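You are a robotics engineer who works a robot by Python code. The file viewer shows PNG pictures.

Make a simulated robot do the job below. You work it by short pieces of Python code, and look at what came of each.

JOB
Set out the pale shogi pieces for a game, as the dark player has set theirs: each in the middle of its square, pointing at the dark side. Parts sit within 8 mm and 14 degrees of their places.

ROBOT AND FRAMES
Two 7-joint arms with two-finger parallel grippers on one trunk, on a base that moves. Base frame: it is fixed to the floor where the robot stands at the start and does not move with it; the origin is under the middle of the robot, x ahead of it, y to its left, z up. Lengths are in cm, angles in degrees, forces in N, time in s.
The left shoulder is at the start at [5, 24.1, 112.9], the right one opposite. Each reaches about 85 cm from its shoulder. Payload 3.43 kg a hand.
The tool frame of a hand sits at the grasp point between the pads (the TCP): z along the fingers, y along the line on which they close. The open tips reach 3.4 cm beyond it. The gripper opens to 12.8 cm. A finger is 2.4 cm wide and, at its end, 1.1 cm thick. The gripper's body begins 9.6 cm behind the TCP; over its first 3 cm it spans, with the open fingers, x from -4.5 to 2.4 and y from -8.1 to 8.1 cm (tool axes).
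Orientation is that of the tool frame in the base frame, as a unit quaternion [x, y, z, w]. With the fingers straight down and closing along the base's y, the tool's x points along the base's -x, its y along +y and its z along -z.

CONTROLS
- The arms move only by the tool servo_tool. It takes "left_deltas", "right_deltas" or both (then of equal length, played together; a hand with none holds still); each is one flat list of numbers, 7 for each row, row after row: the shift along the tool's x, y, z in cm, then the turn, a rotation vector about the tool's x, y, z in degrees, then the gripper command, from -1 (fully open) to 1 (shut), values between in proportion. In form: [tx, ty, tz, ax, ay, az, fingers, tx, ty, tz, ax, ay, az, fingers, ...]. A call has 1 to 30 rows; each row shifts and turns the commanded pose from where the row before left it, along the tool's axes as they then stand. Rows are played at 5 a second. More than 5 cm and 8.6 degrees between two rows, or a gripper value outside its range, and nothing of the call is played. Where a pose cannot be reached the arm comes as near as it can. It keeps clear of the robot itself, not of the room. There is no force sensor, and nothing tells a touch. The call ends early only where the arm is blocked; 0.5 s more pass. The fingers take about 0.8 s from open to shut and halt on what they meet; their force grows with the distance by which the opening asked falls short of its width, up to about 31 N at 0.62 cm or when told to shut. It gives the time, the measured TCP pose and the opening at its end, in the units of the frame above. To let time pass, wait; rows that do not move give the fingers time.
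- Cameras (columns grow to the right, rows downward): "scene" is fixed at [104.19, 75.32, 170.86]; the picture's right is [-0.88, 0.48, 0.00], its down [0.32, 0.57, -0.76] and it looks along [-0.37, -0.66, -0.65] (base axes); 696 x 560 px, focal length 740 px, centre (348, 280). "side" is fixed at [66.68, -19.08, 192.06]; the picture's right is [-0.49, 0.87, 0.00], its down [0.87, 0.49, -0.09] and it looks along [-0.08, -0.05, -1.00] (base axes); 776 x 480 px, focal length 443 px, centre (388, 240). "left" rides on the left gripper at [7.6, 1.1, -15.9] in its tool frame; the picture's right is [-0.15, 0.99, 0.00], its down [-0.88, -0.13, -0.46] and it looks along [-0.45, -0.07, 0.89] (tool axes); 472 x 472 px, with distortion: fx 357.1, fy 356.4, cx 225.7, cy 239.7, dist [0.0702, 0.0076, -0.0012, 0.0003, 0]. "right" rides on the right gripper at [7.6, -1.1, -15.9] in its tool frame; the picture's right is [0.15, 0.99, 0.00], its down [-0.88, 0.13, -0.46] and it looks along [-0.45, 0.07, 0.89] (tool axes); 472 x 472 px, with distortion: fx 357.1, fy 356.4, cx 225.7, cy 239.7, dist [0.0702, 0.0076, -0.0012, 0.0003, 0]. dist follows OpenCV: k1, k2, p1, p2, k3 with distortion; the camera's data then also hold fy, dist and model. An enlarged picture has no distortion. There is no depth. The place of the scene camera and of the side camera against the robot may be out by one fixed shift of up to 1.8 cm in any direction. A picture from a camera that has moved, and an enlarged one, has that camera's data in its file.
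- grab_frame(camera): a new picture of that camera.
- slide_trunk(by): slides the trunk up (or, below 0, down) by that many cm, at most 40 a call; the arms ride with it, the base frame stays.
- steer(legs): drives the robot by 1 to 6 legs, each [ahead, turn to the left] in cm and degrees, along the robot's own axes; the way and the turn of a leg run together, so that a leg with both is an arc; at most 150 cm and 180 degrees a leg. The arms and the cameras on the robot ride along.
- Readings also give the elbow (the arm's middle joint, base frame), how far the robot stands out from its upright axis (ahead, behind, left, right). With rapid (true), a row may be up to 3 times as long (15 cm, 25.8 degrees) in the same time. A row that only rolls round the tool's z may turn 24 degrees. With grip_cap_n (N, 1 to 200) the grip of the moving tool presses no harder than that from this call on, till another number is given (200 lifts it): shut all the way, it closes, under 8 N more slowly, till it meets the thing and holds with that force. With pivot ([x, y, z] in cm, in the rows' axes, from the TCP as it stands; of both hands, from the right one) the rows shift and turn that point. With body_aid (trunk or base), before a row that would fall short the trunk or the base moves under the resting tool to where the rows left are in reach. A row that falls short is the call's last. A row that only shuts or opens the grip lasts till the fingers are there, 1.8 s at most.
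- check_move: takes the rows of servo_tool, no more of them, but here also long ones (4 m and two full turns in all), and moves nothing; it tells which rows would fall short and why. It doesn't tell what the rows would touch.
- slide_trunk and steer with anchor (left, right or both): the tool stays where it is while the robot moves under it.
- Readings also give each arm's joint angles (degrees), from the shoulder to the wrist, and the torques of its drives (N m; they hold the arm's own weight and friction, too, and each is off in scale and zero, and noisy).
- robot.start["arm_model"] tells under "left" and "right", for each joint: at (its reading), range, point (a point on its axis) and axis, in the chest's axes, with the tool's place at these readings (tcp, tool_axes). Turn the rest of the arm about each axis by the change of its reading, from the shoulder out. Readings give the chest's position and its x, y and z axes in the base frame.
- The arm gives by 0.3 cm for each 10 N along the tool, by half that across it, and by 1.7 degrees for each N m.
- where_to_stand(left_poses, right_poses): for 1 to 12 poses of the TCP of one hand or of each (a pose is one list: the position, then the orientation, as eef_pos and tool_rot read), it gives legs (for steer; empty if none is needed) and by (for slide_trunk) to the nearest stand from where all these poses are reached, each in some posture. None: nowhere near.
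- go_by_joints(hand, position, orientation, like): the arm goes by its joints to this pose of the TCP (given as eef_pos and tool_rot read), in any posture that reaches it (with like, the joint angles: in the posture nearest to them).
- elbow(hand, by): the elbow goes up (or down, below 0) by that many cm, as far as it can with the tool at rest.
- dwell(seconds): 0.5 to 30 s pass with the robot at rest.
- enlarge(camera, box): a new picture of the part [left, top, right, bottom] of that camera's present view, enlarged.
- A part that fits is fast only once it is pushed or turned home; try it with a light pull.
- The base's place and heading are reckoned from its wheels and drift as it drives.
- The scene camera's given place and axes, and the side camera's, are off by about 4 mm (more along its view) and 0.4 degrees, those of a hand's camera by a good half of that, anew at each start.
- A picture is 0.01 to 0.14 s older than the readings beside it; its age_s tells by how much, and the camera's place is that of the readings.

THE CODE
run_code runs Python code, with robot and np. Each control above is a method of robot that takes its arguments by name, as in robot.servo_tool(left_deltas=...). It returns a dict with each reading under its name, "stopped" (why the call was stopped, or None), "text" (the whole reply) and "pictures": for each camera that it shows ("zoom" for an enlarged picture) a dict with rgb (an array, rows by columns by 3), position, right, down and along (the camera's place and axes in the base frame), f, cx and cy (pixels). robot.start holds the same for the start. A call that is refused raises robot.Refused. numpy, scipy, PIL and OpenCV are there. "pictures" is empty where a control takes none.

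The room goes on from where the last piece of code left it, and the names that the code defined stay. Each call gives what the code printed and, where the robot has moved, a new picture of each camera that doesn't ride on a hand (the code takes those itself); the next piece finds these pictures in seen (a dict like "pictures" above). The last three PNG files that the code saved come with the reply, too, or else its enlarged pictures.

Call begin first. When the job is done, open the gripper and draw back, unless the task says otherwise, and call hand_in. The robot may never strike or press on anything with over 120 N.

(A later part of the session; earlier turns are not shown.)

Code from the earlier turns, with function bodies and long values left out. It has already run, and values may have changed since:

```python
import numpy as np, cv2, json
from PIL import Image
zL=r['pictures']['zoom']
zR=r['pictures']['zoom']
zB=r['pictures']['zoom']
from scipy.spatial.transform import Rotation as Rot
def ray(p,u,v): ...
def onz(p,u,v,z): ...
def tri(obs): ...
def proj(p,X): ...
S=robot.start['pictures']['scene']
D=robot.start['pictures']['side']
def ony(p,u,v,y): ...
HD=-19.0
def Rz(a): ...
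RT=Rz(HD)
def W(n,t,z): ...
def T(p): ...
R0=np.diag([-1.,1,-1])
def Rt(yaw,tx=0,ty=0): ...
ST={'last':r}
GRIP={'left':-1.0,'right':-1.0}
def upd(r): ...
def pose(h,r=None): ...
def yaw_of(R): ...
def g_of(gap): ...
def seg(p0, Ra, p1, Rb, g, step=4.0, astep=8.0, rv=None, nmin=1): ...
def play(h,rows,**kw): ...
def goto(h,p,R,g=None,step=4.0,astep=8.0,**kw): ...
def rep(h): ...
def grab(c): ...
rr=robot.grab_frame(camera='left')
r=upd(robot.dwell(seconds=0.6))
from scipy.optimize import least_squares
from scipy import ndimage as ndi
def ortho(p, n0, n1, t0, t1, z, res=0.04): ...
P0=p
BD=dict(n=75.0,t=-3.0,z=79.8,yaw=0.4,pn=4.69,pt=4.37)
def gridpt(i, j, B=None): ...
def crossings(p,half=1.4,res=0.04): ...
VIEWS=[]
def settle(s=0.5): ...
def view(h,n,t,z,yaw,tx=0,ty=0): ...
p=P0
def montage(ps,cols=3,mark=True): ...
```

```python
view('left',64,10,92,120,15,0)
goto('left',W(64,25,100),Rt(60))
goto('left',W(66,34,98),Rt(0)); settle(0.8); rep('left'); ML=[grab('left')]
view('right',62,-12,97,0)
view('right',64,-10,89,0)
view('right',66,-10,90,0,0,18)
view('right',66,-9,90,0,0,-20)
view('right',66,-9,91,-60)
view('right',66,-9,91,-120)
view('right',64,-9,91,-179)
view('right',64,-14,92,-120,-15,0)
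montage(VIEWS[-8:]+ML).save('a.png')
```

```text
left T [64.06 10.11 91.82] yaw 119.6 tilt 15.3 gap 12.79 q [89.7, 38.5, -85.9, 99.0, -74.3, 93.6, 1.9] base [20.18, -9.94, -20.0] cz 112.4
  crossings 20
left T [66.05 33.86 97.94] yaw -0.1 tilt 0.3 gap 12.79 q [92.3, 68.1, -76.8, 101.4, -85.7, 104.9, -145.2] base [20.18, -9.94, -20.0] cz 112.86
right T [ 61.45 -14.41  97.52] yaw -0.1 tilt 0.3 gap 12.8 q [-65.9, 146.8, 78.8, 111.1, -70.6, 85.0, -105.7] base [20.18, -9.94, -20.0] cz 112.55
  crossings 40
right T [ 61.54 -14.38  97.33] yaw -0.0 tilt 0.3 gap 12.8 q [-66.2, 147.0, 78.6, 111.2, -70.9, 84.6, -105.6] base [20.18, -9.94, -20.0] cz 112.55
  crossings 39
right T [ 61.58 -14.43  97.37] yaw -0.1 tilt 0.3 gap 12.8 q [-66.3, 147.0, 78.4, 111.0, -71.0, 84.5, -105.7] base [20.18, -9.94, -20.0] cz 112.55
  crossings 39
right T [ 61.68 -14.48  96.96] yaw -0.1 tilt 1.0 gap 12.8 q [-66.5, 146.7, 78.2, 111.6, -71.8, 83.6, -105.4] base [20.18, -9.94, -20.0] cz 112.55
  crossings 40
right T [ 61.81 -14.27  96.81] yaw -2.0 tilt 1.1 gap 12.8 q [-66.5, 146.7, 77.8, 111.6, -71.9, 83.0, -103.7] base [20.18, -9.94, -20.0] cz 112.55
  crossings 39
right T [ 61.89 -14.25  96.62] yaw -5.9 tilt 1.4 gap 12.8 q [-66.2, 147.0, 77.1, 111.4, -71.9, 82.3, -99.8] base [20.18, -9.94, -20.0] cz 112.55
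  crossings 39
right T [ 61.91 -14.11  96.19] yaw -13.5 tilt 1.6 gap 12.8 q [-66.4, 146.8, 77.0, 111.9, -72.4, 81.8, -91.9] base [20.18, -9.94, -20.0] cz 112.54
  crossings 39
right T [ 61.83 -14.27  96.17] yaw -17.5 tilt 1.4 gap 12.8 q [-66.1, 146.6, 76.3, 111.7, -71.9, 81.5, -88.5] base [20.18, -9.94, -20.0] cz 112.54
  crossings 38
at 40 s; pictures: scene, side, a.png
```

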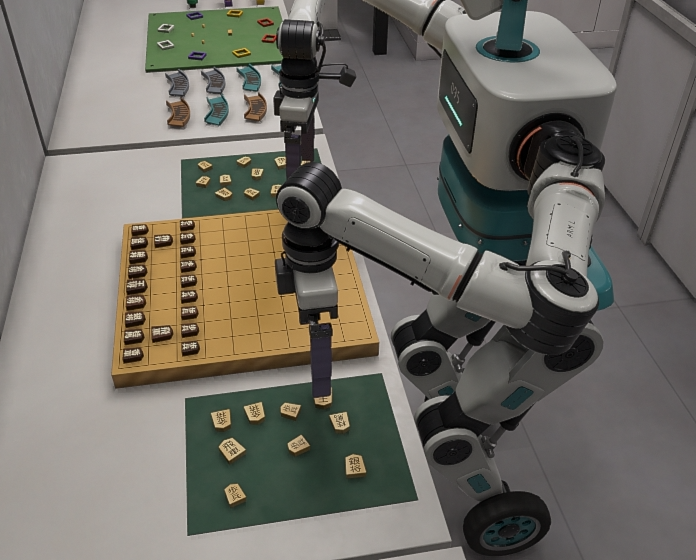

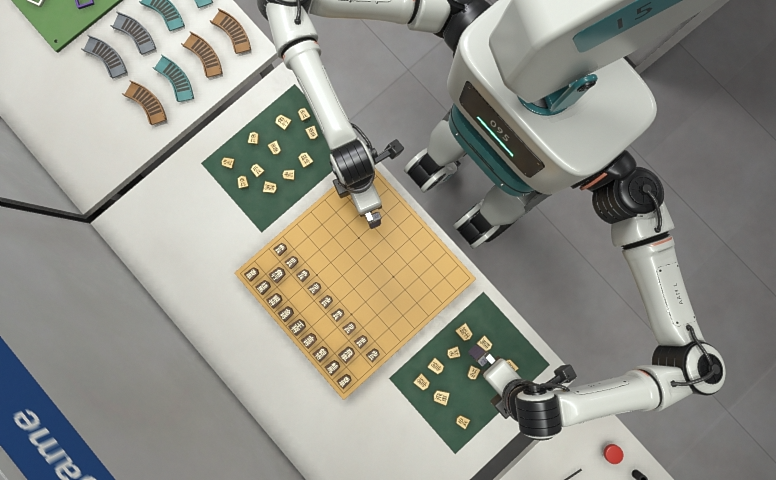

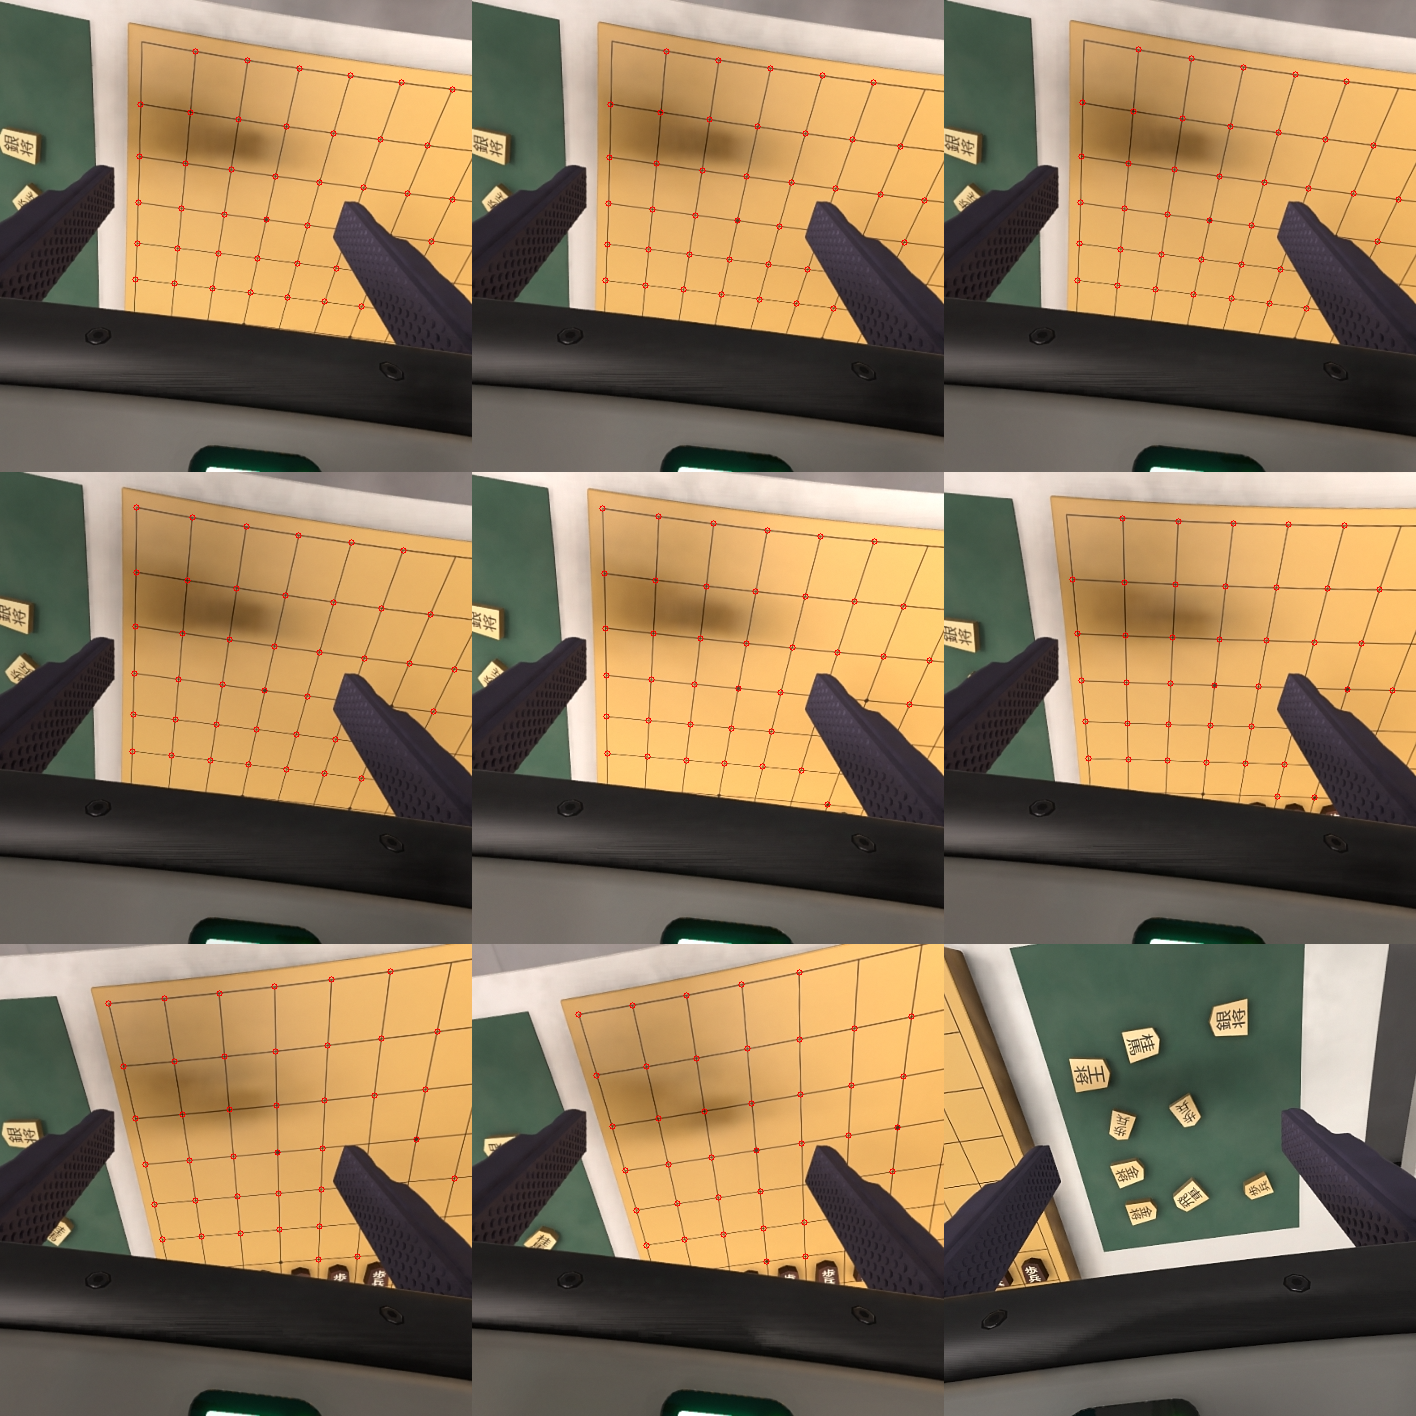

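```python
del VIEWS[-7:]
r=goto('right',W(60,-35,108),Rt(-17)); print(r['text']); rep('right')
def quat(R): return [float(x) for x in Rot.from_matrix(R).as_quat()]
try:
    r=upd(robot.go_by_joints(hand='right',position=[float(x) for x in W(62,-35,108)],orientation=quat(Rt(-30)),like=[100,60,-80,100,-80,100,-110]))
    print(r['text']); rep('right')
except robot.Refused as e: print('refused',e)
```

```text
clock: 41.6
left_eef_pos: [73.62, 10.49, 97.99]
left_tool_rot: [0.166, 0.986, -0.002, -0.002]
left_finger_gap: 12.79
left_joint angles: [94.5, 68.1, -79.0, 101.1, -84.9, 104.6, -145.3]
left_joint torques: [10.39, -0.06, 6.9, -0.93, -0.05, 0.05, 0.26]
left_elbow: [55.28, 32.89, 113.93]
right_eef_pos: [45.51, -52.62, 108.03]
right_tool_rot: [0.307, 0.952, 0.005, 0.0]
right_finger_gap: 12.8
right_joint angles: [-41.4, 118.1, 66.5, 107.8, -62.6, 102.2, -119.8]
right_joint torques: [8.55, 5.16, 4.96, -2.75, -0.03, 0.2, 0.0]
right_elbow: [18.22, -63.11, 124.29]
right joints allow a turn about the tool's z of: [310.0, -50.0]
trunk travel left (down, up): [-29.5, 10.6]
robot x, y, heading: [20.18, -9.94, -20.0]
stands out: [48.3, 28.0, 58.5, 57.5]
chest position: [19.99, -10.17, 112.45]
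chest axes: [[0.9405, -0.3399, -0.0001], [0.3399, 0.9405, -0.0001], [0.0001, 0.0, 1.0]]
right T [ 60.16 -34.94 108.03] yaw -16.7 tilt 0.6 gap 12.8 q [-41.4, 118.1, 66.5, 107.8, -62.6, 102.2, -119.8] base [20.18, -9.94, -20.0] cz 112.45
clock: 47.4
left_eef_pos: [73.67, 10.31, 98.21]
left_tool_rot: [0.166, 0.986, -0.001, -0.002]
left_finger_gap: 12.79
left_joint angles: [90.2, 68.1, -74.9, 101.5, -86.5, 105.0, -145.2]
left_joint torques: [9.24, 1.03, 6.26, -0.62, -0.07, -0.02, 0.17]
left_elbow: [54.89, 32.55, 114.04]
right_eef_pos: [47.29, -53.31, 108.11]
right_tool_rot: [0.415, 0.91, 0.0, 0.001]
right_finger_gap: 12.8
right_joint angles: [110.2, 61.4, -80.8, 104.8, -72.6, 113.0, -103.0]
right_joint torques: [9.34, -1.8, 5.11, -1.69, -0.03, 0.1, 0.0]
right_elbow: [22.22, -64.23, 119.49]
trunk travel left (down, up): [-30.5, 9.6]
robot x, y, heading: [20.18, -9.94, -20.0]
stands out: [48.3, 28.0, 58.6, 56.9]
chest position: [20.07, -10.12, 113.41]
chest axes: [[0.9405, -0.3399, -0.0004], [0.3399, 0.9405, 0.0], [0.0004, -0.0002, 1.0]]
right T [ 62.07 -35.01 108.11] yaw -30.0 tilt 0.1 gap 12.8 q [110.2, 61.4, -80.8, 104.8, -72.6, 113.0, -103.0] base [20.18, -9.94, -20.0] cz 113.41
at 47 s; pictures: scene, side
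```

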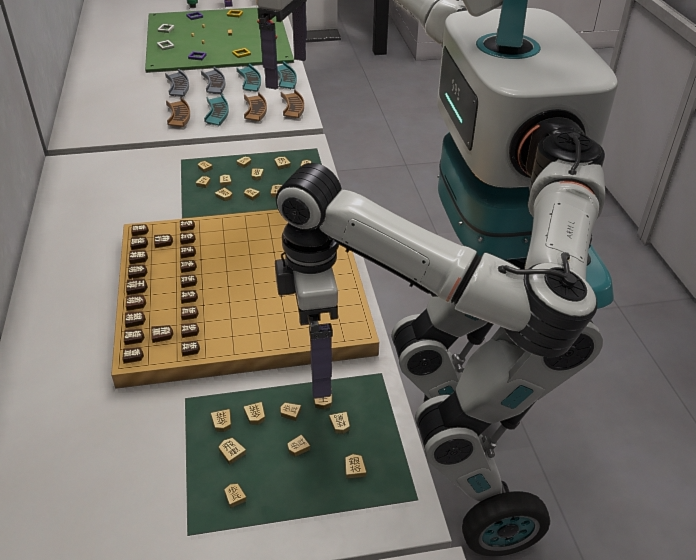

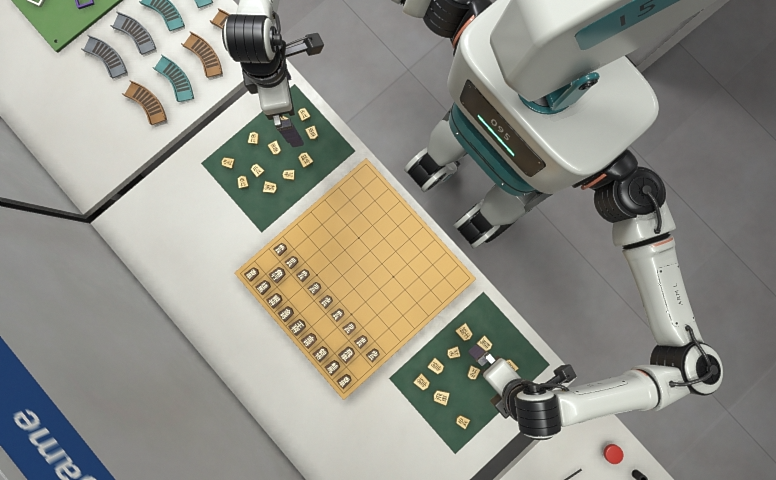

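```python
def goto(h,p,R,g=None,step=4.0,astep=8.0,tol=0.9,**kw):
    p0,Ra=pose(h)
    g=GRIP[h] if g is None else g
    r=play(h,seg(p0,Ra,np.array(p,float),R,g,step,astep),**kw)
    p1,R1=pose(h)
    e=np.linalg.norm(p1-p); ea=np.degrees(Rot.from_matrix(R1@R.T).magnitude())
    if e>tol or ea>3:
        print(r['text']); raise RuntimeError('fell short %.2f cm %.1f deg'%(e,ea))
    return r
view('right',62,-12,97,-10)
view('right',64,-10,89,0)
view('right',66,-10,90,0,0,18)
view('right',66,-9,90,0,0,-20)
view('right',66,-9,91,-60)
view('right',66,-9,91,-120)
view('right',64,-9,91,-179)
view('right',64,-14,92,-120,-15,0)
goto('right',W(64,-28,100),Rt(-60))
goto('right',W(66,-40,98),Rt(-10)); settle(0.8); rep('right'); MR=[grab('right')]
montage(VIEWS[-8:]+MR).save('a.png')
```

```text
right T [ 61.78 -11.93  97.01] yaw -9.7 tilt 0.3 gap 12.8 q [101.5, 29.2, -89.7, 108.5, -78.3, 92.5, -91.5] base [20.18, -9.94, -20.0] cz 113.41
  crossings 41
right T [ 64.19 -10.01  88.89] yaw -0.5 tilt 0.3 gap 12.8 q [92.9, 24.5, -94.9, 102.7, -88.1, 86.1, -102.3] base [20.18, -9.94, -20.0] cz 113.41
  crossings 24
right T [ 65.89 -10.11  90.06] yaw 0.1 tilt 17.6 gap 12.8 q [90.4, 18.1, -92.1, 80.1, -73.6, 96.5, -118.3] base [20.18, -9.94, -20.0] cz 113.41
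  crossings 25
right T [66.05 -9.01 89.9 ] yaw 0.3 tilt 19.6 gap 12.8 q [98.6, 24.4, -100.2, 115.1, -105.7, 80.7, -88.4] base [20.18, -9.94, -20.0] cz 112.87
  crossings 28
right T [65.88 -9.01 91.04] yaw -60.1 tilt 0.4 gap 12.8 q [94.7, 21.8, -92.5, 97.5, -85.8, 89.0, -45.1] base [20.18, -9.94, -20.0] cz 112.87
  crossings 29
right T [66.1  -8.87 90.91] yaw -119.7 tilt 0.2 gap 12.8 q [95.5, 21.8, -94.1, 97.4, -85.1, 87.3, 14.1] base [20.18, -9.94, -20.0] cz 113.12
  crossings 25
right T [63.97 -9.09 91.09] yaw -179.4 tilt 0.3 gap 12.8 q [98.3, 23.2, -96.2, 102.9, -83.4, 85.4, 77.6] base [20.18, -9.94, -20.0] cz 112.82
  crossings 24
right T [ 63.98 -13.89  91.98] yaw -120.1 tilt 15.2 gap 12.8 q [91.3, 32.9, -88.3, 96.3, -73.5, 91.4, 3.2] base [20.18, -9.94, -20.0] cz 112.82
  crossings 20
right T [ 65.93 -40.07  97.95] yaw -10.2 tilt 0.2 gap 12.8 q [93.2, 65.9, -78.7, 101.1, -86.1, 103.8, -135.0] base [20.18, -9.94, -20.0] cz 113.17
at 71 s; pictures: scene, side, a.png
```

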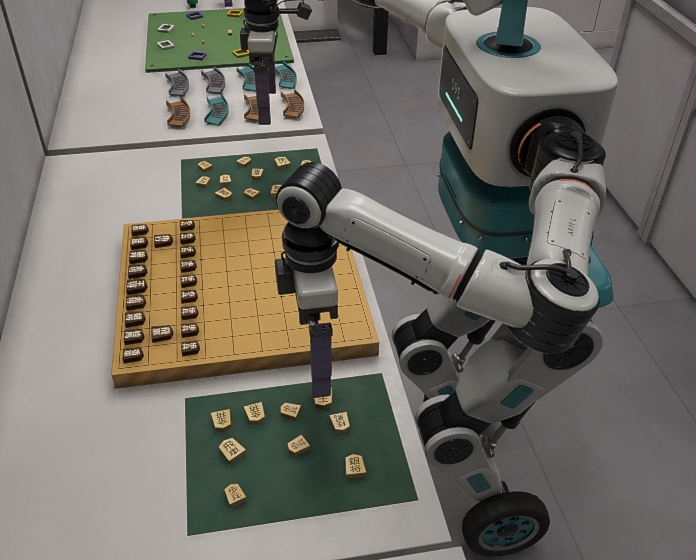

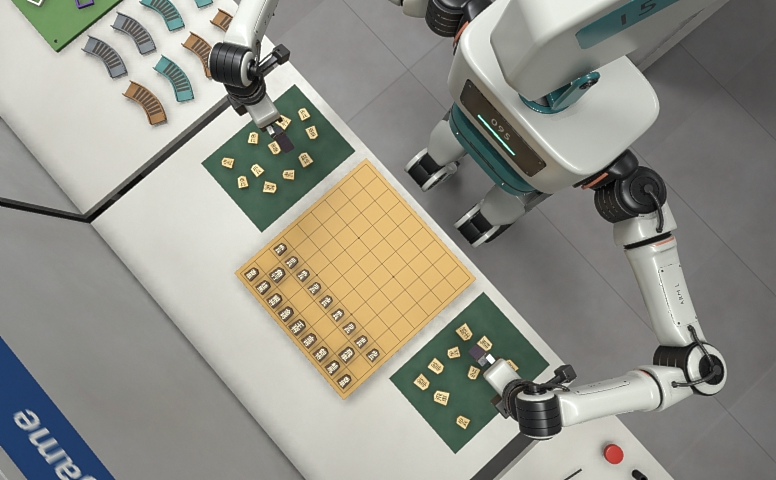

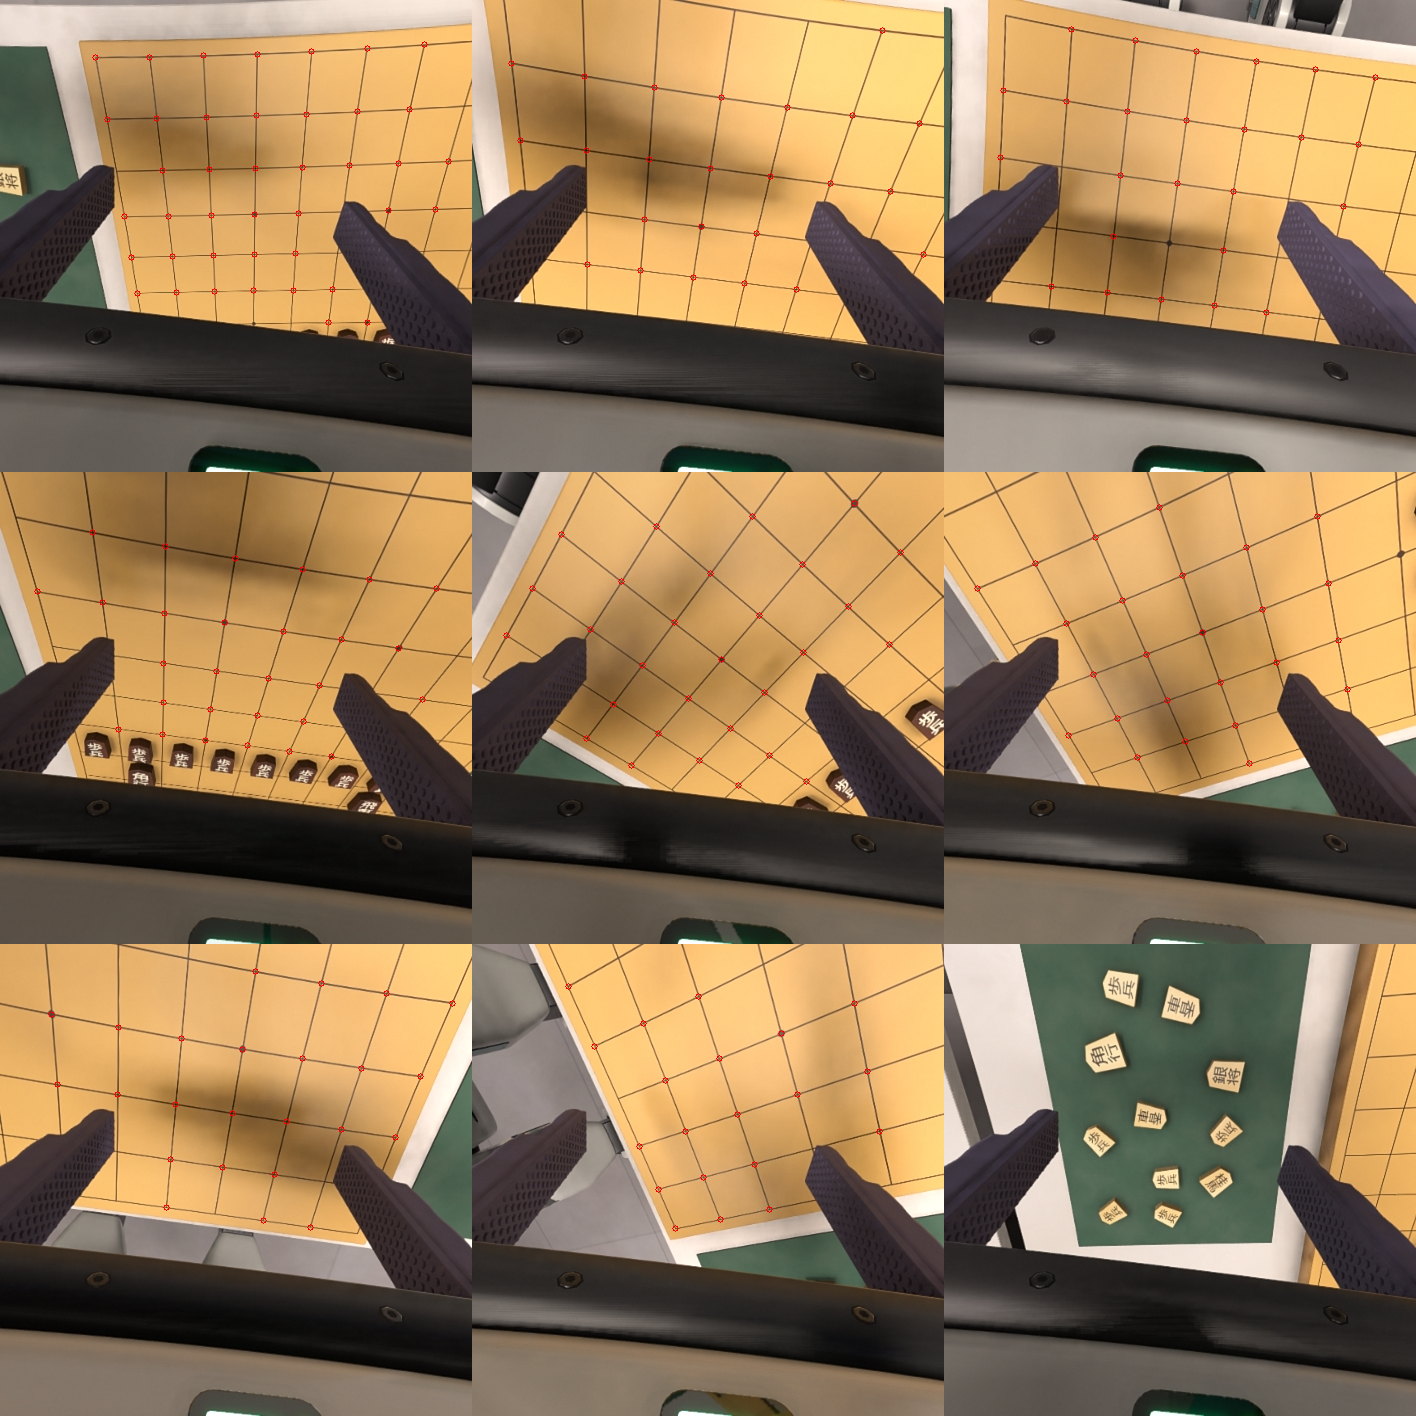

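```python
def corr(p,c):
    # c: 3 shifts (cm) + 3 turns (deg) in camera axes
    A=np.stack([p['right'],p['down'],p['along']],1)
    U,_,Vt=np.linalg.svd(A);A=U@Vt
    q=dict(p); q['position']=np.array(p['position'])+A@c[:3]
    A2=A@Rot.from_rotvec(c[3:6],degrees=True).as_matrix()
    q['right'],q['down'],q['along']=A2[:,0],A2[:,1],A2[:,2]
    return q
NV=len(VIEWS)
def unpack(x):
    B=dict(n=x[0],t=x[1],z=x[2],yaw=x[3],pn=x[4],pt=x[5])
    return B,{'left':x[6:12],'right':x[12:18]},x[18:].reshape(NV,6)
def resid(x,detail=False):
    B,C,E=unpack(x);out=[];per=[]
    for p,e in zip(VIEWS,E):
        q=corr(p,C[p['h']]+e); cr=np.array(p['cr'])
        X=np.array([RT@gridpt(i,j,B) for i,j in cr[:,:2]])
        d=(proj(q,X)-cr[:,2:]).ravel(); out.append(d/0.25); per.append(d.std())
        out.append(e/np.array([.04]*3+[.08]*3))
    for h in C: out.append(C[h]/np.array([.25]*3+[.25]*3))
    if detail: return per
    return np.concatenate(out)
x0=np.r_[[BD[k] for k in('n','t','z','yaw','pn','pt')],np.zeros(12+6*NV)]
s=least_squares(resid,x0,loss='soft_l1',f_scale=2)
B,C,E=unpack(s.x); print(B);print(C); print(np.array(resid(s.x,True))); print(E)
cov=np.linalg.inv(s.jac.T@s.jac); print('sd',np.sqrt(np.diag(cov))[:18].round(3).tolist())
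for p in VIEWS[:2]+VIEWS[-2:]:
    tp,tR=p['tcp']; print(p['h'],tR.T@(p['position']-tp))
```

```text
{'n': np.float64(75.34965504534944), 't': np.float64(-2.8152008994638584), 'z': np.float64(79.50710581554473), 'yaw': np.float64(0.17020493051993224), 'pn': np.float64(4.704101633644938), 'pt': np.float64(4.404171661998671)}
{'left': array([ 0.22,  0.16,  0.22, -0.01,  0.  ,  0.36]), 'right': array([-0.04,  0.18,  0.08, -0.05, -0.22, -0.17])}
[0.1  0.13 0.12 0.13 0.11 0.1  0.12 0.13 0.08 0.1  0.09 0.07 0.08 0.07 0.08 0.07 0.08]
[[ 0.04 -0.   -0.04  0.01  0.02 -0.01]
 [-0.06  0.05 -0.03 -0.03 -0.08 -0.02]
 [-0.01  0.01  0.06 -0.02  0.02  0.05]
 [-0.01 -0.13 -0.02  0.03 -0.02  0.01]
 [ 0.01 -0.04  0.08  0.09 -0.03 -0.01]
 [-0.04 -0.02  0.    0.03 -0.01  0.  ]
 [ 0.02  0.02  0.03 -0.    0.03 -0.04]
 [ 0.05  0.06 -0.06 -0.12  0.06  0.05]
 [-0.01 -0.05 -0.06  0.11  0.02 -0.02]
 [-0.07 -0.03  0.16  0.08 -0.09 -0.03]
 [ 0.02  0.06  0.07 -0.05 -0.03  0.03]
 [ 0.06  0.01 -0.07 -0.01  0.08  0.07]
 [-0.02  0.    0.06 -0.03 -0.04  0.03]
 [ 0.04 -0.05  0.02  0.03  0.06  0.04]
 [ 0.09  0.06 -0.01 -0.11  0.13 -0.02]
 [-0.05 -0.02 -0.04  0.04 -0.03 -0.08]
 [-0.07  0.05 -0.05 -0.07 -0.1  -0.03]]
sd [0.025, 0.022, 0.074, 0.083, 0.009, 0.008, 0.025, 0.04, 0.073, 0.042, 0.055, 0.078, 0.027, 0.041, 0.074, 0.04, 0.054, 0.077]
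left [  7.58   1.   -15.7 ]
left [  7.7    1.3  -15.82]
right [  7.47  -1.04 -15.91]
right [  7.61  -1.1  -15.82]
at 71 s; pictures: none, as the robot has not moved
```

```python
BD={k:float(v) for k,v in B.items()}; CAL={h:C[h].copy() for h in C}
def zoom(c,box):
    p=robot.enlarge(camera=c,box=[int(b) for b in box])['pictures']['zoom']
    return corr(p,CAL[c]) if c in CAL else p
def grabc(h):
    return corr(grab(h),CAL[h])
def fitcam(ps,c0=None):
    def f(c):
        o=[]
        for p in ps:
            cr=np.array(p['cr']); X=np.array([RT@gridpt(i,j) for i,j in cr[:,:2]])
            o.append((proj(corr(p,c),X)-cr[:,2:]).ravel()/0.3)
        o.append(c/np.array([1.2]*3+[.4]*3))
        return np.concatenate(o)
    s=least_squares(f,np.zeros(6),loss='soft_l1',f_scale=2); return s.x,np.std(f(s.x)[:-6])*0.3
for c,box in(('side',[270,150,485,370]),('scene',[170,195,390,375])):
    p=zoom(c,box); p['cr']=crossings(p,half=1.8); cc,e=fitcam([p]); q=corr(p,cc); p['cr']=crossings(q); cc,e=fitcam([p]); print(c,len(p['cr']),cc,e); CAL[c]=cc
ML=[corr(ML[0],CAL['left'])];MR=[corr(MR[0],CAL['right'])]
goto('left',W(76,34,90),Rt(10)); settle(.8); rep('left'); ML.append(grabc('left'))
goto('right',W(76,-41,90),Rt(-10)); settle(.8); rep('right'); MR.append(grabc('right'))
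goto('left',W(70,34,90),Rt(90)); settle(.8); rep('left'); ML.append(grabc('left'))
goto('right',W(70,-41,90),Rt(-90)); settle(.8); rep('right'); MR.append(grabc('right'))
goto('left',W(64,34,90),Rt(179)); settle(.8); rep('left'); ML.append(grabc('left'))
goto('right',W(64,-41,90),Rt(-179)); settle(.8); rep('right'); MR.append(grabc('right'))
montage(ML[1:]+MR[1:],mark=False).save('a.png')
```

```text
side 70 [-0.55  0.59  0.11 -0.14  0.05  0.23] 0.067577954383611
scene 33 [-0.87  0.58  0.63  0.09  0.5  -0.38] 0.11534191223083086
left T [75.93 33.91 90.09] yaw 9.8 tilt 0.3 gap 12.79 q [84.8, 53.8, -80.8, 78.2, -94.3, 94.1, -145.4] base [20.18, -9.94, -20.0] cz 113.17
right T [ 75.94 -40.63  90.19] yaw -10.2 tilt 0.3 gap 12.8 q [86.5, 51.3, -83.7, 75.0, -92.8, 92.5, -147.3] base [20.18, -9.94, -20.0] cz 113.61
left T [70.05 34.11 90.  ] yaw 90.2 tilt 0.2 gap 12.79 q [82.5, 64.0, -78.5, 94.7, -93.0, 94.8, -58.7] base [20.18, -9.94, -20.0] cz 112.68
right T [ 70.29 -41.19  89.95] yaw -89.7 tilt 0.3 gap 12.8 q [84.8, 61.8, -81.5, 91.7, -92.5, 93.8, -61.5] base [20.18, -9.94, -20.0] cz 112.68
left T [64.04 33.96 89.89] yaw 179.0 tilt 0.0 gap 12.79 q [77.7, 73.1, -75.1, 109.1, -92.4, 94.1, 35.1] base [20.18, -9.94, -20.0] cz 113.17
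right T [ 64.09 -40.99  89.89] yaw -178.9 tilt 0.1 gap 12.8 q [80.3, 71.4, -77.9, 106.6, -92.1, 93.6, 33.0] base [20.18, -9.94, -20.0] cz 113.17
at 89 s; pictures: scene, side, a.png
```

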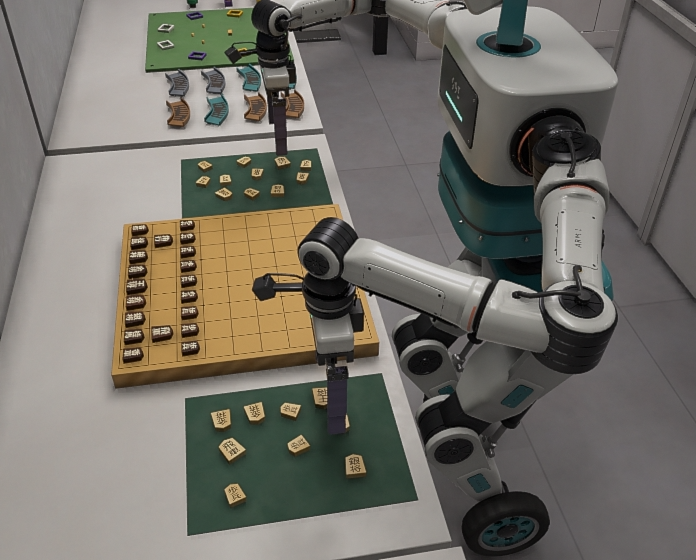

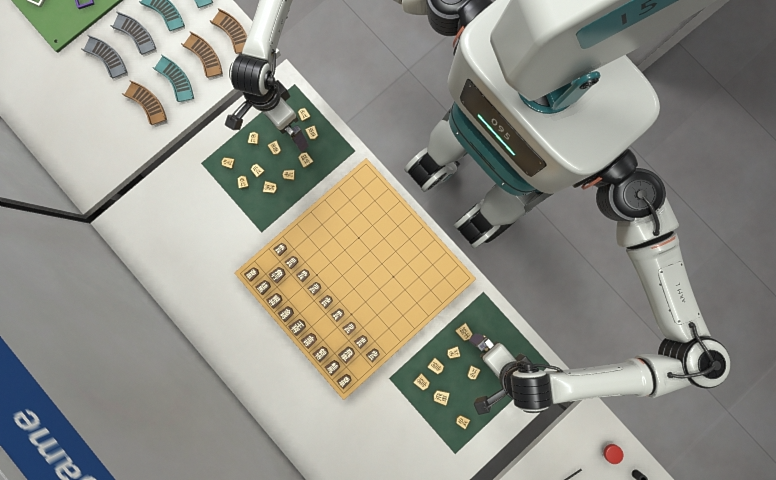

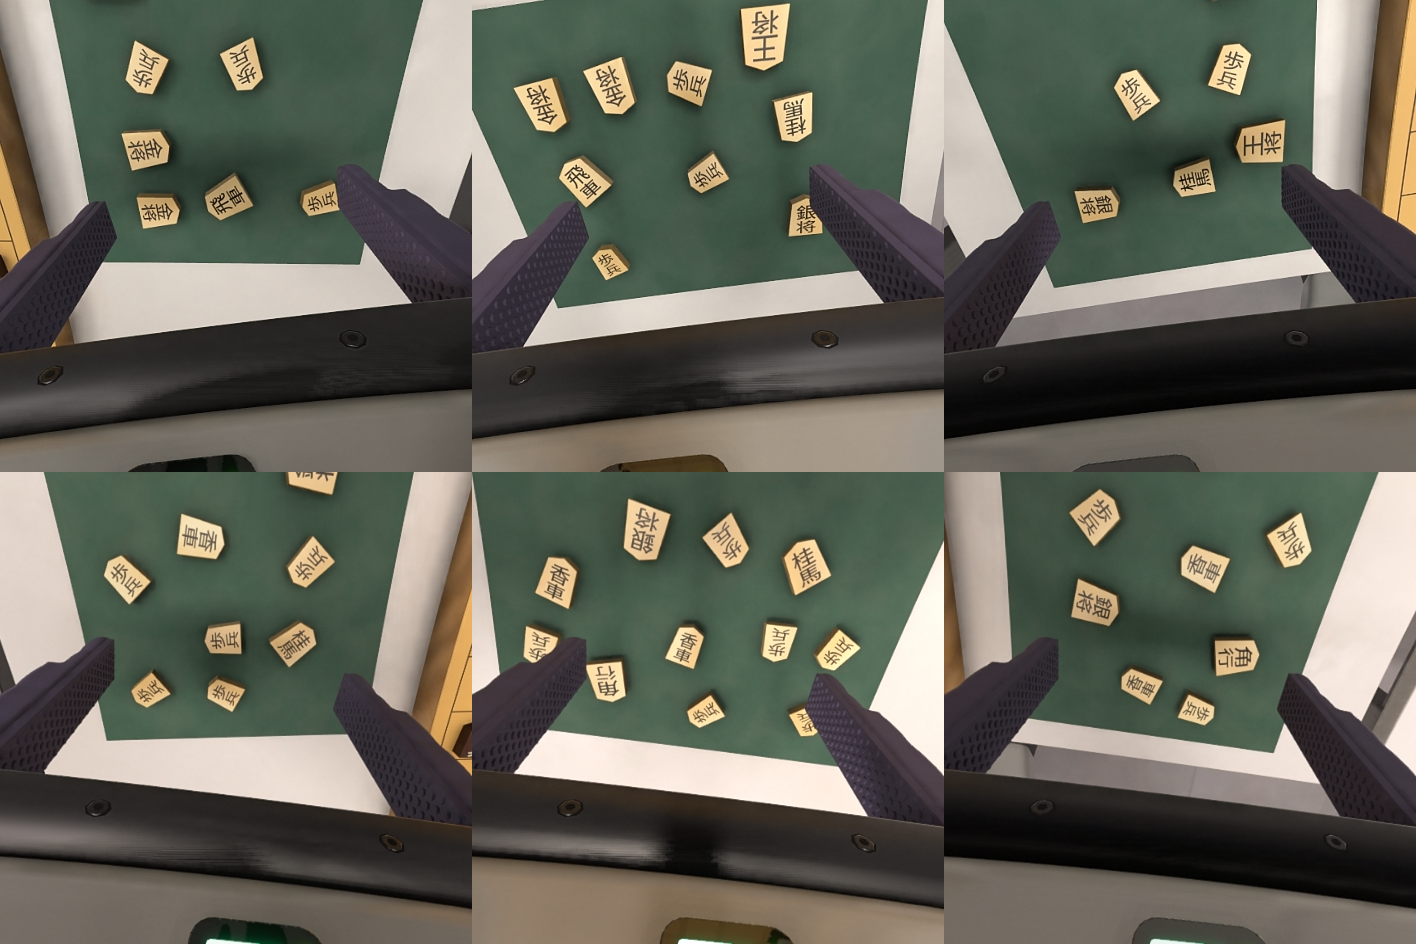

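```python
zLc=corr(zL,CAL['side']);zRc=corr(zR,CAL['side']);Sc=corr(S,CAL['scene']);Dc=corr(D,CAL['side'])
def refine(p,u,v):
    g=cv2.cvtColor(p['rgb'],cv2.COLOR_RGB2GRAY); c=np.array([[[u,v]]],np.float32)
    cv2.cornerSubPix(g,c,(4,4),(-1,-1),(3,30,0.01)); return p,float(c[0,0,0]),float(c[0,0,1])
for obs in ([(ML[1],360,264),(ML[2],558-472,307),(ML[0],1299-944,1227-944),(zLc,349,464)],
            [(ML[3],1057-944,287),(zLc,601,226)],
            [(MR[1],107,740-472),(MR[0],1079-944,1246-944),(zRc,178,248)],
            [(MR[3],1274-944,752-472),(zRc,428,38)]):
    X,e=tri([refine(*o) for o in obs]); print(T(X),np.array(e))
# name, kind, centre px, tip px (in zoom pictures)
initL=[('K','K',373,139,382,161),('N1','N',428,168,441,187),('P1','P',345,193,327,197),('G1','G',297,228,310,248),('G2','G',259,271,272,290),('P2','P',398,247,394,266),('S1','S',495,232,484,212),('R','R',313,313,291,311),('P3','P',370,379,355,365)]
initR=[('B','B',396,138,382,122),('P4','P',452,117,445,101),('L1','L',472,166,478,186),('P5','P',317,181,319,164),('L2','L',373,207,381,225),('S2','S',457,239,447,220),('P6','P',250,246,232,244),('P7','P',328,267,316,252),('P8','P',289,298,286,281),('N2','N',361,312,382,316),('P9','P',412,278,394,279)]
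PC={}
for lst,z,h in((initL,zLc,'left'),(initR,zRc,'right')):
    for nm,k,u,v,u2,v2 in lst:
        a=T(onz(z,u,v,77.4));b=T(onz(z,u2,v2,77.4))
        PC[nm]=dict(kind=k,h=h,n=a[0],t=a[1],yaw=np.degrees(np.arctan2(*(b-a)[[1,0]])))
        print(nm,a,round(PC[nm]['yaw']))
Image.fromarray(ortho(zLc,52,88,20,50,77.4,0.04)).save('a.png')
Image.fromarray(ortho(zRc,52,88,-55,-25,77.4,0.04)).save('b.png')
r=robot.enlarge(camera='scene',box=[205,425,265,475]); Image.fromarray(r['pictures']['zoom']['rgb']).save('c.png')
```

```text
[86.15 47.24 76.23] [0.08 0.12 0.07 0.03]
[53.21 47.15 76.11] [0.01 0.01]
[ 86.5  -52.71  76.2 ] [0.18 0.12 0.06]
[ 53.53 -52.83  76.2 ] [0.01 0.01]
K [64.08 26.34 77.4 ] 70
N1 [62.01 31.82 77.4 ] 82
P1 [69.49 28.29 77.4 ] -29
G1 [75.09 27.67 77.4 ] 82
G2 [80.44 28.23 77.4 ] 83
P2 [69.13 35.33 77.4 ] 35
S1 [61.32 40.42 77.4 ] -103
R [79.22 34.47 77.4 ] -47
P3 [79.28 42.47 77.4 ] -84
B [ 62.84 -46.31  77.4 ] -91
P4 [ 57.26 -44.24  77.4 ] -108
L1 [ 59.05 -39.1   77.4 ] 65
P5 [ 71.55 -48.17  77.4 ] -137
L2 [ 69.11 -42.46  77.4 ] 73
S2 [ 65.   -34.46  77.4 ] -104
P6 [ 80.74 -47.52  77.4 ] -48
P7 [ 76.35 -40.78  77.4 ] -93
P8 [ 81.22 -40.95  77.4 ] -120
N2 [ 76.83 -35.17  77.4 ] 127
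P9 [ 70.87 -34.43  77.4 ] -38
at 89 s; pictures: a.png, b.png, c.png
```

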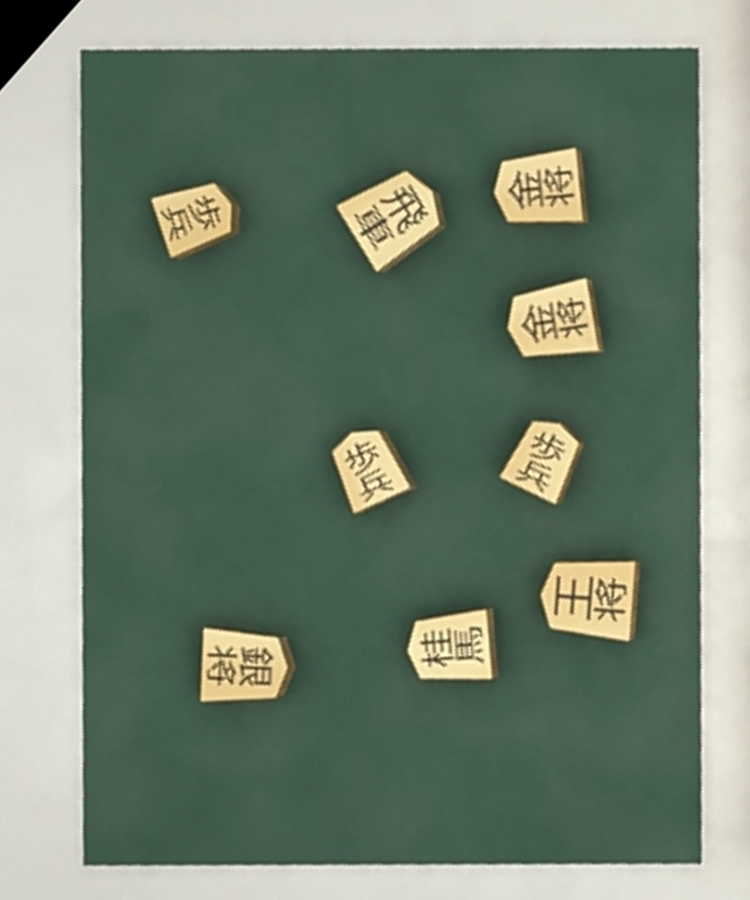

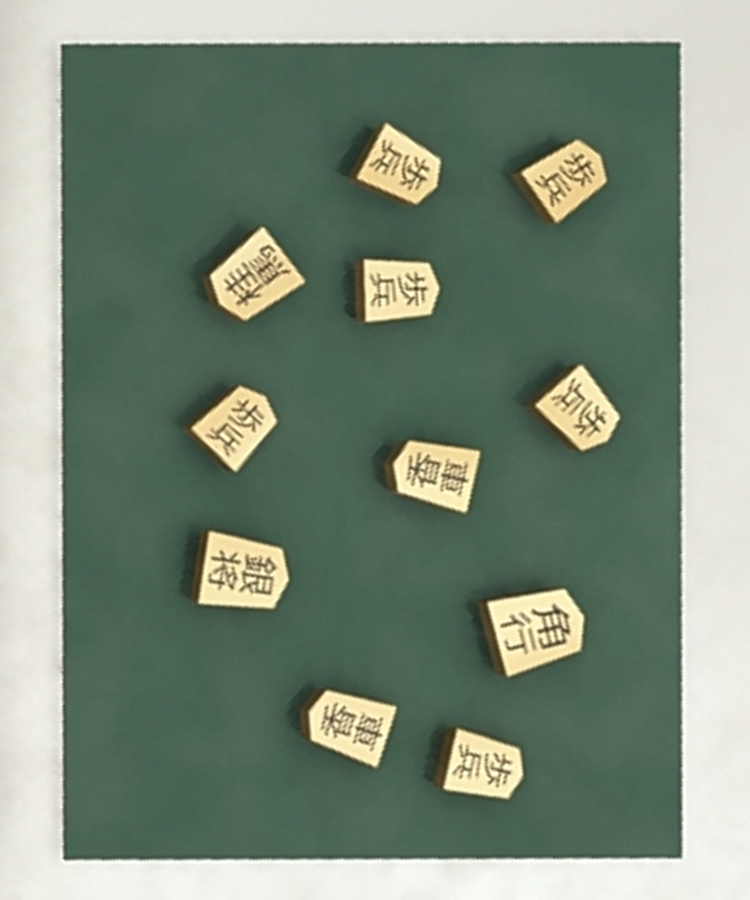

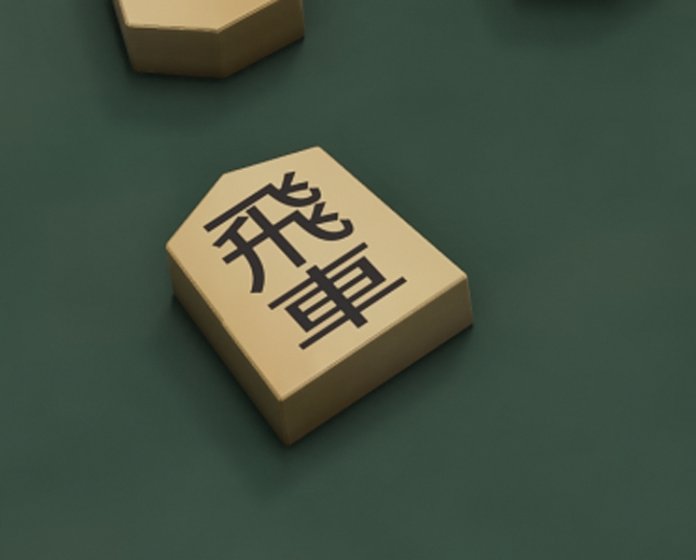

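```python
ZM=76.2
SZ={k:[L,Wd] for k,L,Wd in[('K',3.8,3.3),('R',3.7,3.2),('B',3.7,3.2),('G',3.55,3.0),('S',3.55,3.0),('N',3.45,2.9),('L',3.4,2.7),('P',3.15,2.6)]}
SH=dict(ws=0.78,ls=0.83,h=1.25)
def penta(L,Wd,sh=None):
    sh=sh or SH
    return np.array([[-L/2,-Wd/2],[-L/2+sh['ls']*L,-sh['ws']*Wd/2],[L/2,0],[-L/2+sh['ls']*L,sh['ws']*Wd/2],[-L/2,Wd/2]])
def prism(n,t,yaw,L,Wd,z0,sh=None):
    sh=sh or SH
    P=penta(L,Wd,sh)@Rz(yaw)[:2,:2].T+[n,t]
    return np.vstack([np.c_[P,np.full(5,z0+sh['h'])],np.c_[P,np.full(5,z0)]])
from scipy.spatial import ConvexHull
def hulldist(V,pts):
    H=ConvexHull(V); return (pts@H.equations[:,:2].T+H.equations[:,2]).max(1)
def silhouette(p,pc,z0=ZM):
    V=proj(p,prism(pc['n'],pc['t'],pc['yaw'],*SZ[pc['kind']],z0)@RT.T)
    H,Wd=p['rgb'].shape[:2]; m=10
    u0,v0=(V.min(0)-m).astype(int);u1,v1=(V.max(0)+m).astype(int)
    if u0<-6 or v0<-6 or u1>Wd+6 or v1>H+6: return None
    u0=max(u0,0);v0=max(v0,0)
    im=p['rgb'][v0:v1,u0:u1].astype(np.float32); k=4
    im=cv2.resize(im,None,fx=k,fy=k,interpolation=cv2.INTER_LINEAR)
    f=im[...,0]-im[...,1]*0.9-0.1*im[...,2]
    m0=ndi.binary_fill_holes((f>0))
    lab,nl=ndi.label(m0); c=(V.mean(0)-[u0,v0])*k
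    l=lab[int(c[1]),int(c[0])]
    if l==0: return None
    mk=lab==l
    if mk[0].any() or mk[-1].any() or mk[:,0].any() or mk[:,-1].any(): return None
    ar=ConvexHull(V).volume*k*k
    if not 0.8<mk.sum()/ar<1.3: return None
    cs,_=cv2.findContours(mk.astype(np.uint8),cv2.RETR_EXTERNAL,cv2.CHAIN_APPROX_NONE)
    pts=max(cs,key=len)[::6,0,:].astype(float)
    return (pts+0.5)/k-0.5+[u0,v0]
def fitpiece(nm,views,free=True):
    pc=PC[nm]; obs=[(p,silhouette(p,pc)) for p in views]; obs=[o for o in obs if o[1] is not None]
    def f(x):
        sh=dict(ws=x[5],ls=x[6],h=x[7]); o=[]
        for k,(p,pts) in enumerate(obs):
            e=x[9+2*k:11+2*k]
            V=proj(p,prism(x[0]+e[0],x[1]+e[1],x[2],x[3],x[4],ZM,sh)@RT.T); o.append((hulldist(V,pts)-x[8])/0.5); o.append(e/0.03)
        return np.concatenate(o)
    x0=np.r_[pc['n'],pc['t'],pc['yaw'],SZ[pc['kind']],SH['ws'],SH['ls'],SH['h'],0.3,np.zeros(2*len(obs))]
    s=least_squares(f,x0,loss='soft_l1'); return s.x,len(obs),np.std(f(s.x))*0.5
FIT={}
for nm,pc in PC.items():
    x,n,e=fitpiece(nm,ML+[zLc] if pc['h']=='left' else MR+[zRc]); FIT[nm]=x
    print(nm,n,x[:9],round(e,2),'maxshift %.2f'%np.abs(x[9:]).max())
```

```text
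K 3 [64.08 26.57 85.42  3.6   3.04  0.83  0.87  0.92  1.22] 0.22 maxshift 0.11
N1 4 [62.09 32.15 94.4   3.29  2.74  0.83  0.87  0.86  0.84] 0.24 maxshift 0.11
P1 5 [ 69.75  28.25 -25.92   3.06   2.56   0.83   0.87   0.63   0.59] 0.32 maxshift 0.14
G1 4 [75.21 28.04 99.45  3.57  3.05  0.83  0.86  0.91 -0.  ] 0.28 maxshift 0.10
G2 4 [80.51 28.58 95.67  3.53  2.98  0.83  0.87  1.03  0.12] 0.28 maxshift 0.12
P2 5 [69.35 35.4  24.44  3.12  2.62  0.83  0.86  0.98 -0.12] 0.28 maxshift 0.13
S1 3 [ 61.29  40.3  -92.44   3.49   2.95   0.82   0.87   0.85   0.52] 0.24 maxshift 0.07
R 4 [ 79.41  34.26 -58.33   3.74   3.22   0.82   0.86   1.2   -0.5 ] 0.26 maxshift 0.12
P3 3 [ 79.4   42.27 -71.45   2.95   2.42   0.82   0.86   1.03   0.69] 0.29 maxshift 0.12
B 3 [ 62.82 -46.73 -75.24   4.1    3.65   0.82   0.86   0.81  -1.74] 0.39 maxshift 0.06
P4 3 [  57.23  -44.54 -103.11    3.51    3.02    0.83    0.86    0.97   -1.92] 0.33 maxshift 0.08
L1 4 [ 58.95 -38.98  71.82   3.42   2.62   0.83   0.86   0.76   0.46] 0.38 maxshift 0.12
P5 5 [  71.5   -48.41 -139.06    3.12    2.59    0.82    0.86    0.95   -0.01] 0.44 maxshift 0.22
L2 5 [ 69.12 -42.4   77.31   3.54   2.75   0.82   0.86   0.83  -0.19] 0.37 maxshift 0.22
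S2 4 [ 65.05 -34.9  -98.6    3.62   3.08   0.82   0.87   0.81   0.11] 0.31 maxshift 0.15
P6 3 [ 80.97 -47.82 -55.64   2.93   2.54   0.83   0.87   1.29   0.01] 0.38 maxshift 0.20
P7 4 [ 76.49 -41.15 -87.9    3.12   2.58   0.83   0.86   0.95   0.31] 0.42 maxshift 0.24
P8 4 [  81.31  -41.21 -118.65    3.12    2.45    0.84    0.85    1.21   -0.02] 0.4 maxshift 0.20
N2 4 [ 76.86 -35.09 127.67   3.43   2.9    0.82   0.86   1.21  -0.29] 0.38 maxshift 0.20
P9 5 [ 71.11 -34.61 -44.47   3.16   2.65   0.84   0.86   0.92  -0.11] 0.41 maxshift 0.23
at 89 s; pictures: none, as the robot has not moved
```

```python
SZ={'K':[3.85,3.25],'R':[3.7,3.15],'B':[3.7,3.15],'G':[3.55,3.0],'S':[3.55,3.0],'N':[3.4,2.85],'L':[3.45,2.7],'P':[3.1,2.58]}
SH=dict(ws=0.826,ls=0.865,h=1.1)
for nm,x in FIT.items(): PC[nm].update(n=float(x[0]),t=float(x[1]),yaw=float(x[2]))
def poly(pc): return prism(pc['n'],pc['t'],pc['yaw'],*SZ[pc['kind']],0)[:5,:2]
def dense(P,k=20): return np.vstack([P[i]+(P[(i+1)%len(P)]-P[i])*np.linspace(0,1,k)[:,None] for i in range(len(P))])
def pdist(A,Bp):
    a,b=dense(A),dense(Bp)
    ins=min(hulldist(A,b).min(),hulldist(Bp,a).min())
    return ins if ins<0 else np.linalg.norm(a[:,None]-b[None],axis=2).min()
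def fingers(n,t,ty,gap,th=1.25):
    return [np.array([[-1.2,s*gap/2],[1.2,s*gap/2],[1.2,s*(gap/2+th)],[-1.2,s*(gap/2+th)]])@Rz(ty)[:2,:2].T+[n,t] for s in(1,-1)]
def clearance(nm,n,t,ty,gap):
    best=(9,None)
    for o,pc in PC.items():
        if o==nm or np.hypot(pc['n']-n,pc['t']-t)>9: continue
        for F in fingers(n,t,ty,gap):
            d=pdist(F,poly(pc))
            if d<best[0]: best=(round(float(d),2),o)
    return best
for nm,pc in PC.items():
    L,Wd=SZ[pc['kind']]
    print(nm,'long',clearance(nm,pc['n'],pc['t'],pc['yaw']+90,L+1.3),'side',clearance(nm,pc['n'],pc['t'],pc['yaw'],Wd+1.3))
def grip(h,gap,n=1,**kw): return play(h,[[0,0,0,0,0,0,g_of(gap)]]*n,**kw)
a=grabc('left'); za=zoom('scene',[300,340,380,450])
grip('left',4.5); settle(.5); rep('left'); b=grabc('left'); zb=zoom('scene',[300,340,380,450])
def dot(p,X,col=(255,0,0)):
    im=p['rgb'].copy()
    for u,v in proj(p,X): cv2.circle(im,(int(round(u)),int(round(v))),2,col,-1)
    return im
def tips(h,gap):
    tp,tR=pose(h); return np.array([tp+tR@[x,s*(gap/2+y),3.4] for x in(-1.2,1.2) for s in(1,-1) for y in(0,1.1)])
Image.fromarray(np.hstack([dot(a,tips('left',12.8)),dot(b,tips('left',4.5))])).save('a.png')
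Image.fromarray(np.hstack([dot(za,tips('left',12.8)),dot(zb,tips('left',4.5))])).save('b.png')
```

```text
K long (0.05, 'N1') side (0.3, 'P1')
N1 long (0.34, 'K') side (2.62, 'K')
P1 long (0.5, 'G1') side (1.73, 'K')
G1 long (2.54, 'G2') side (0.43, 'G2')
G2 long (0.31, 'R') side (0.39, 'G1')
P2 long (2.97, 'N1') side (2.02, 'P1')
S1 long (2.74, 'N1') side (5.36, 'N1')
R long (0.1, 'G2') side (2.09, 'G1')
P3 long (2.0, 'R') side (4.26, 'R')
B long (1.87, 'P4') side (1.28, 'P4')
P4 long (0.55, 'L1') side (0.5, 'B')
L1 long (0.54, 'P4') side (3.05, 'P4')
P5 long (2.86, 'L2') side (0.88, 'L2')
L2 long (1.82, 'P5') side (2.15, 'P5')
S2 long (2.92, 'L1') side (0.54, 'P9')
P6 long (1.81, 'P8') side (2.62, 'P8')
P7 long (0.38, 'N2') side (0.13, 'P8')
P8 long (1.1, 'P6') side (0.26, 'P7')
N2 long (0.96, 'P7') side (1.37, 'P9')
P9 long (1.06, 'S2') side (1.69, 'N2')
left T [64.05 33.95 89.9 ] yaw 179.0 tilt 0.0 gap 4.45 q [77.7, 73.1, -75.1, 109.1, -92.4, 94.1, 35.1] base [20.18, -9.94, -20.0] cz 113.17
at 91 s; pictures: scene, side, a.png, b.png
```

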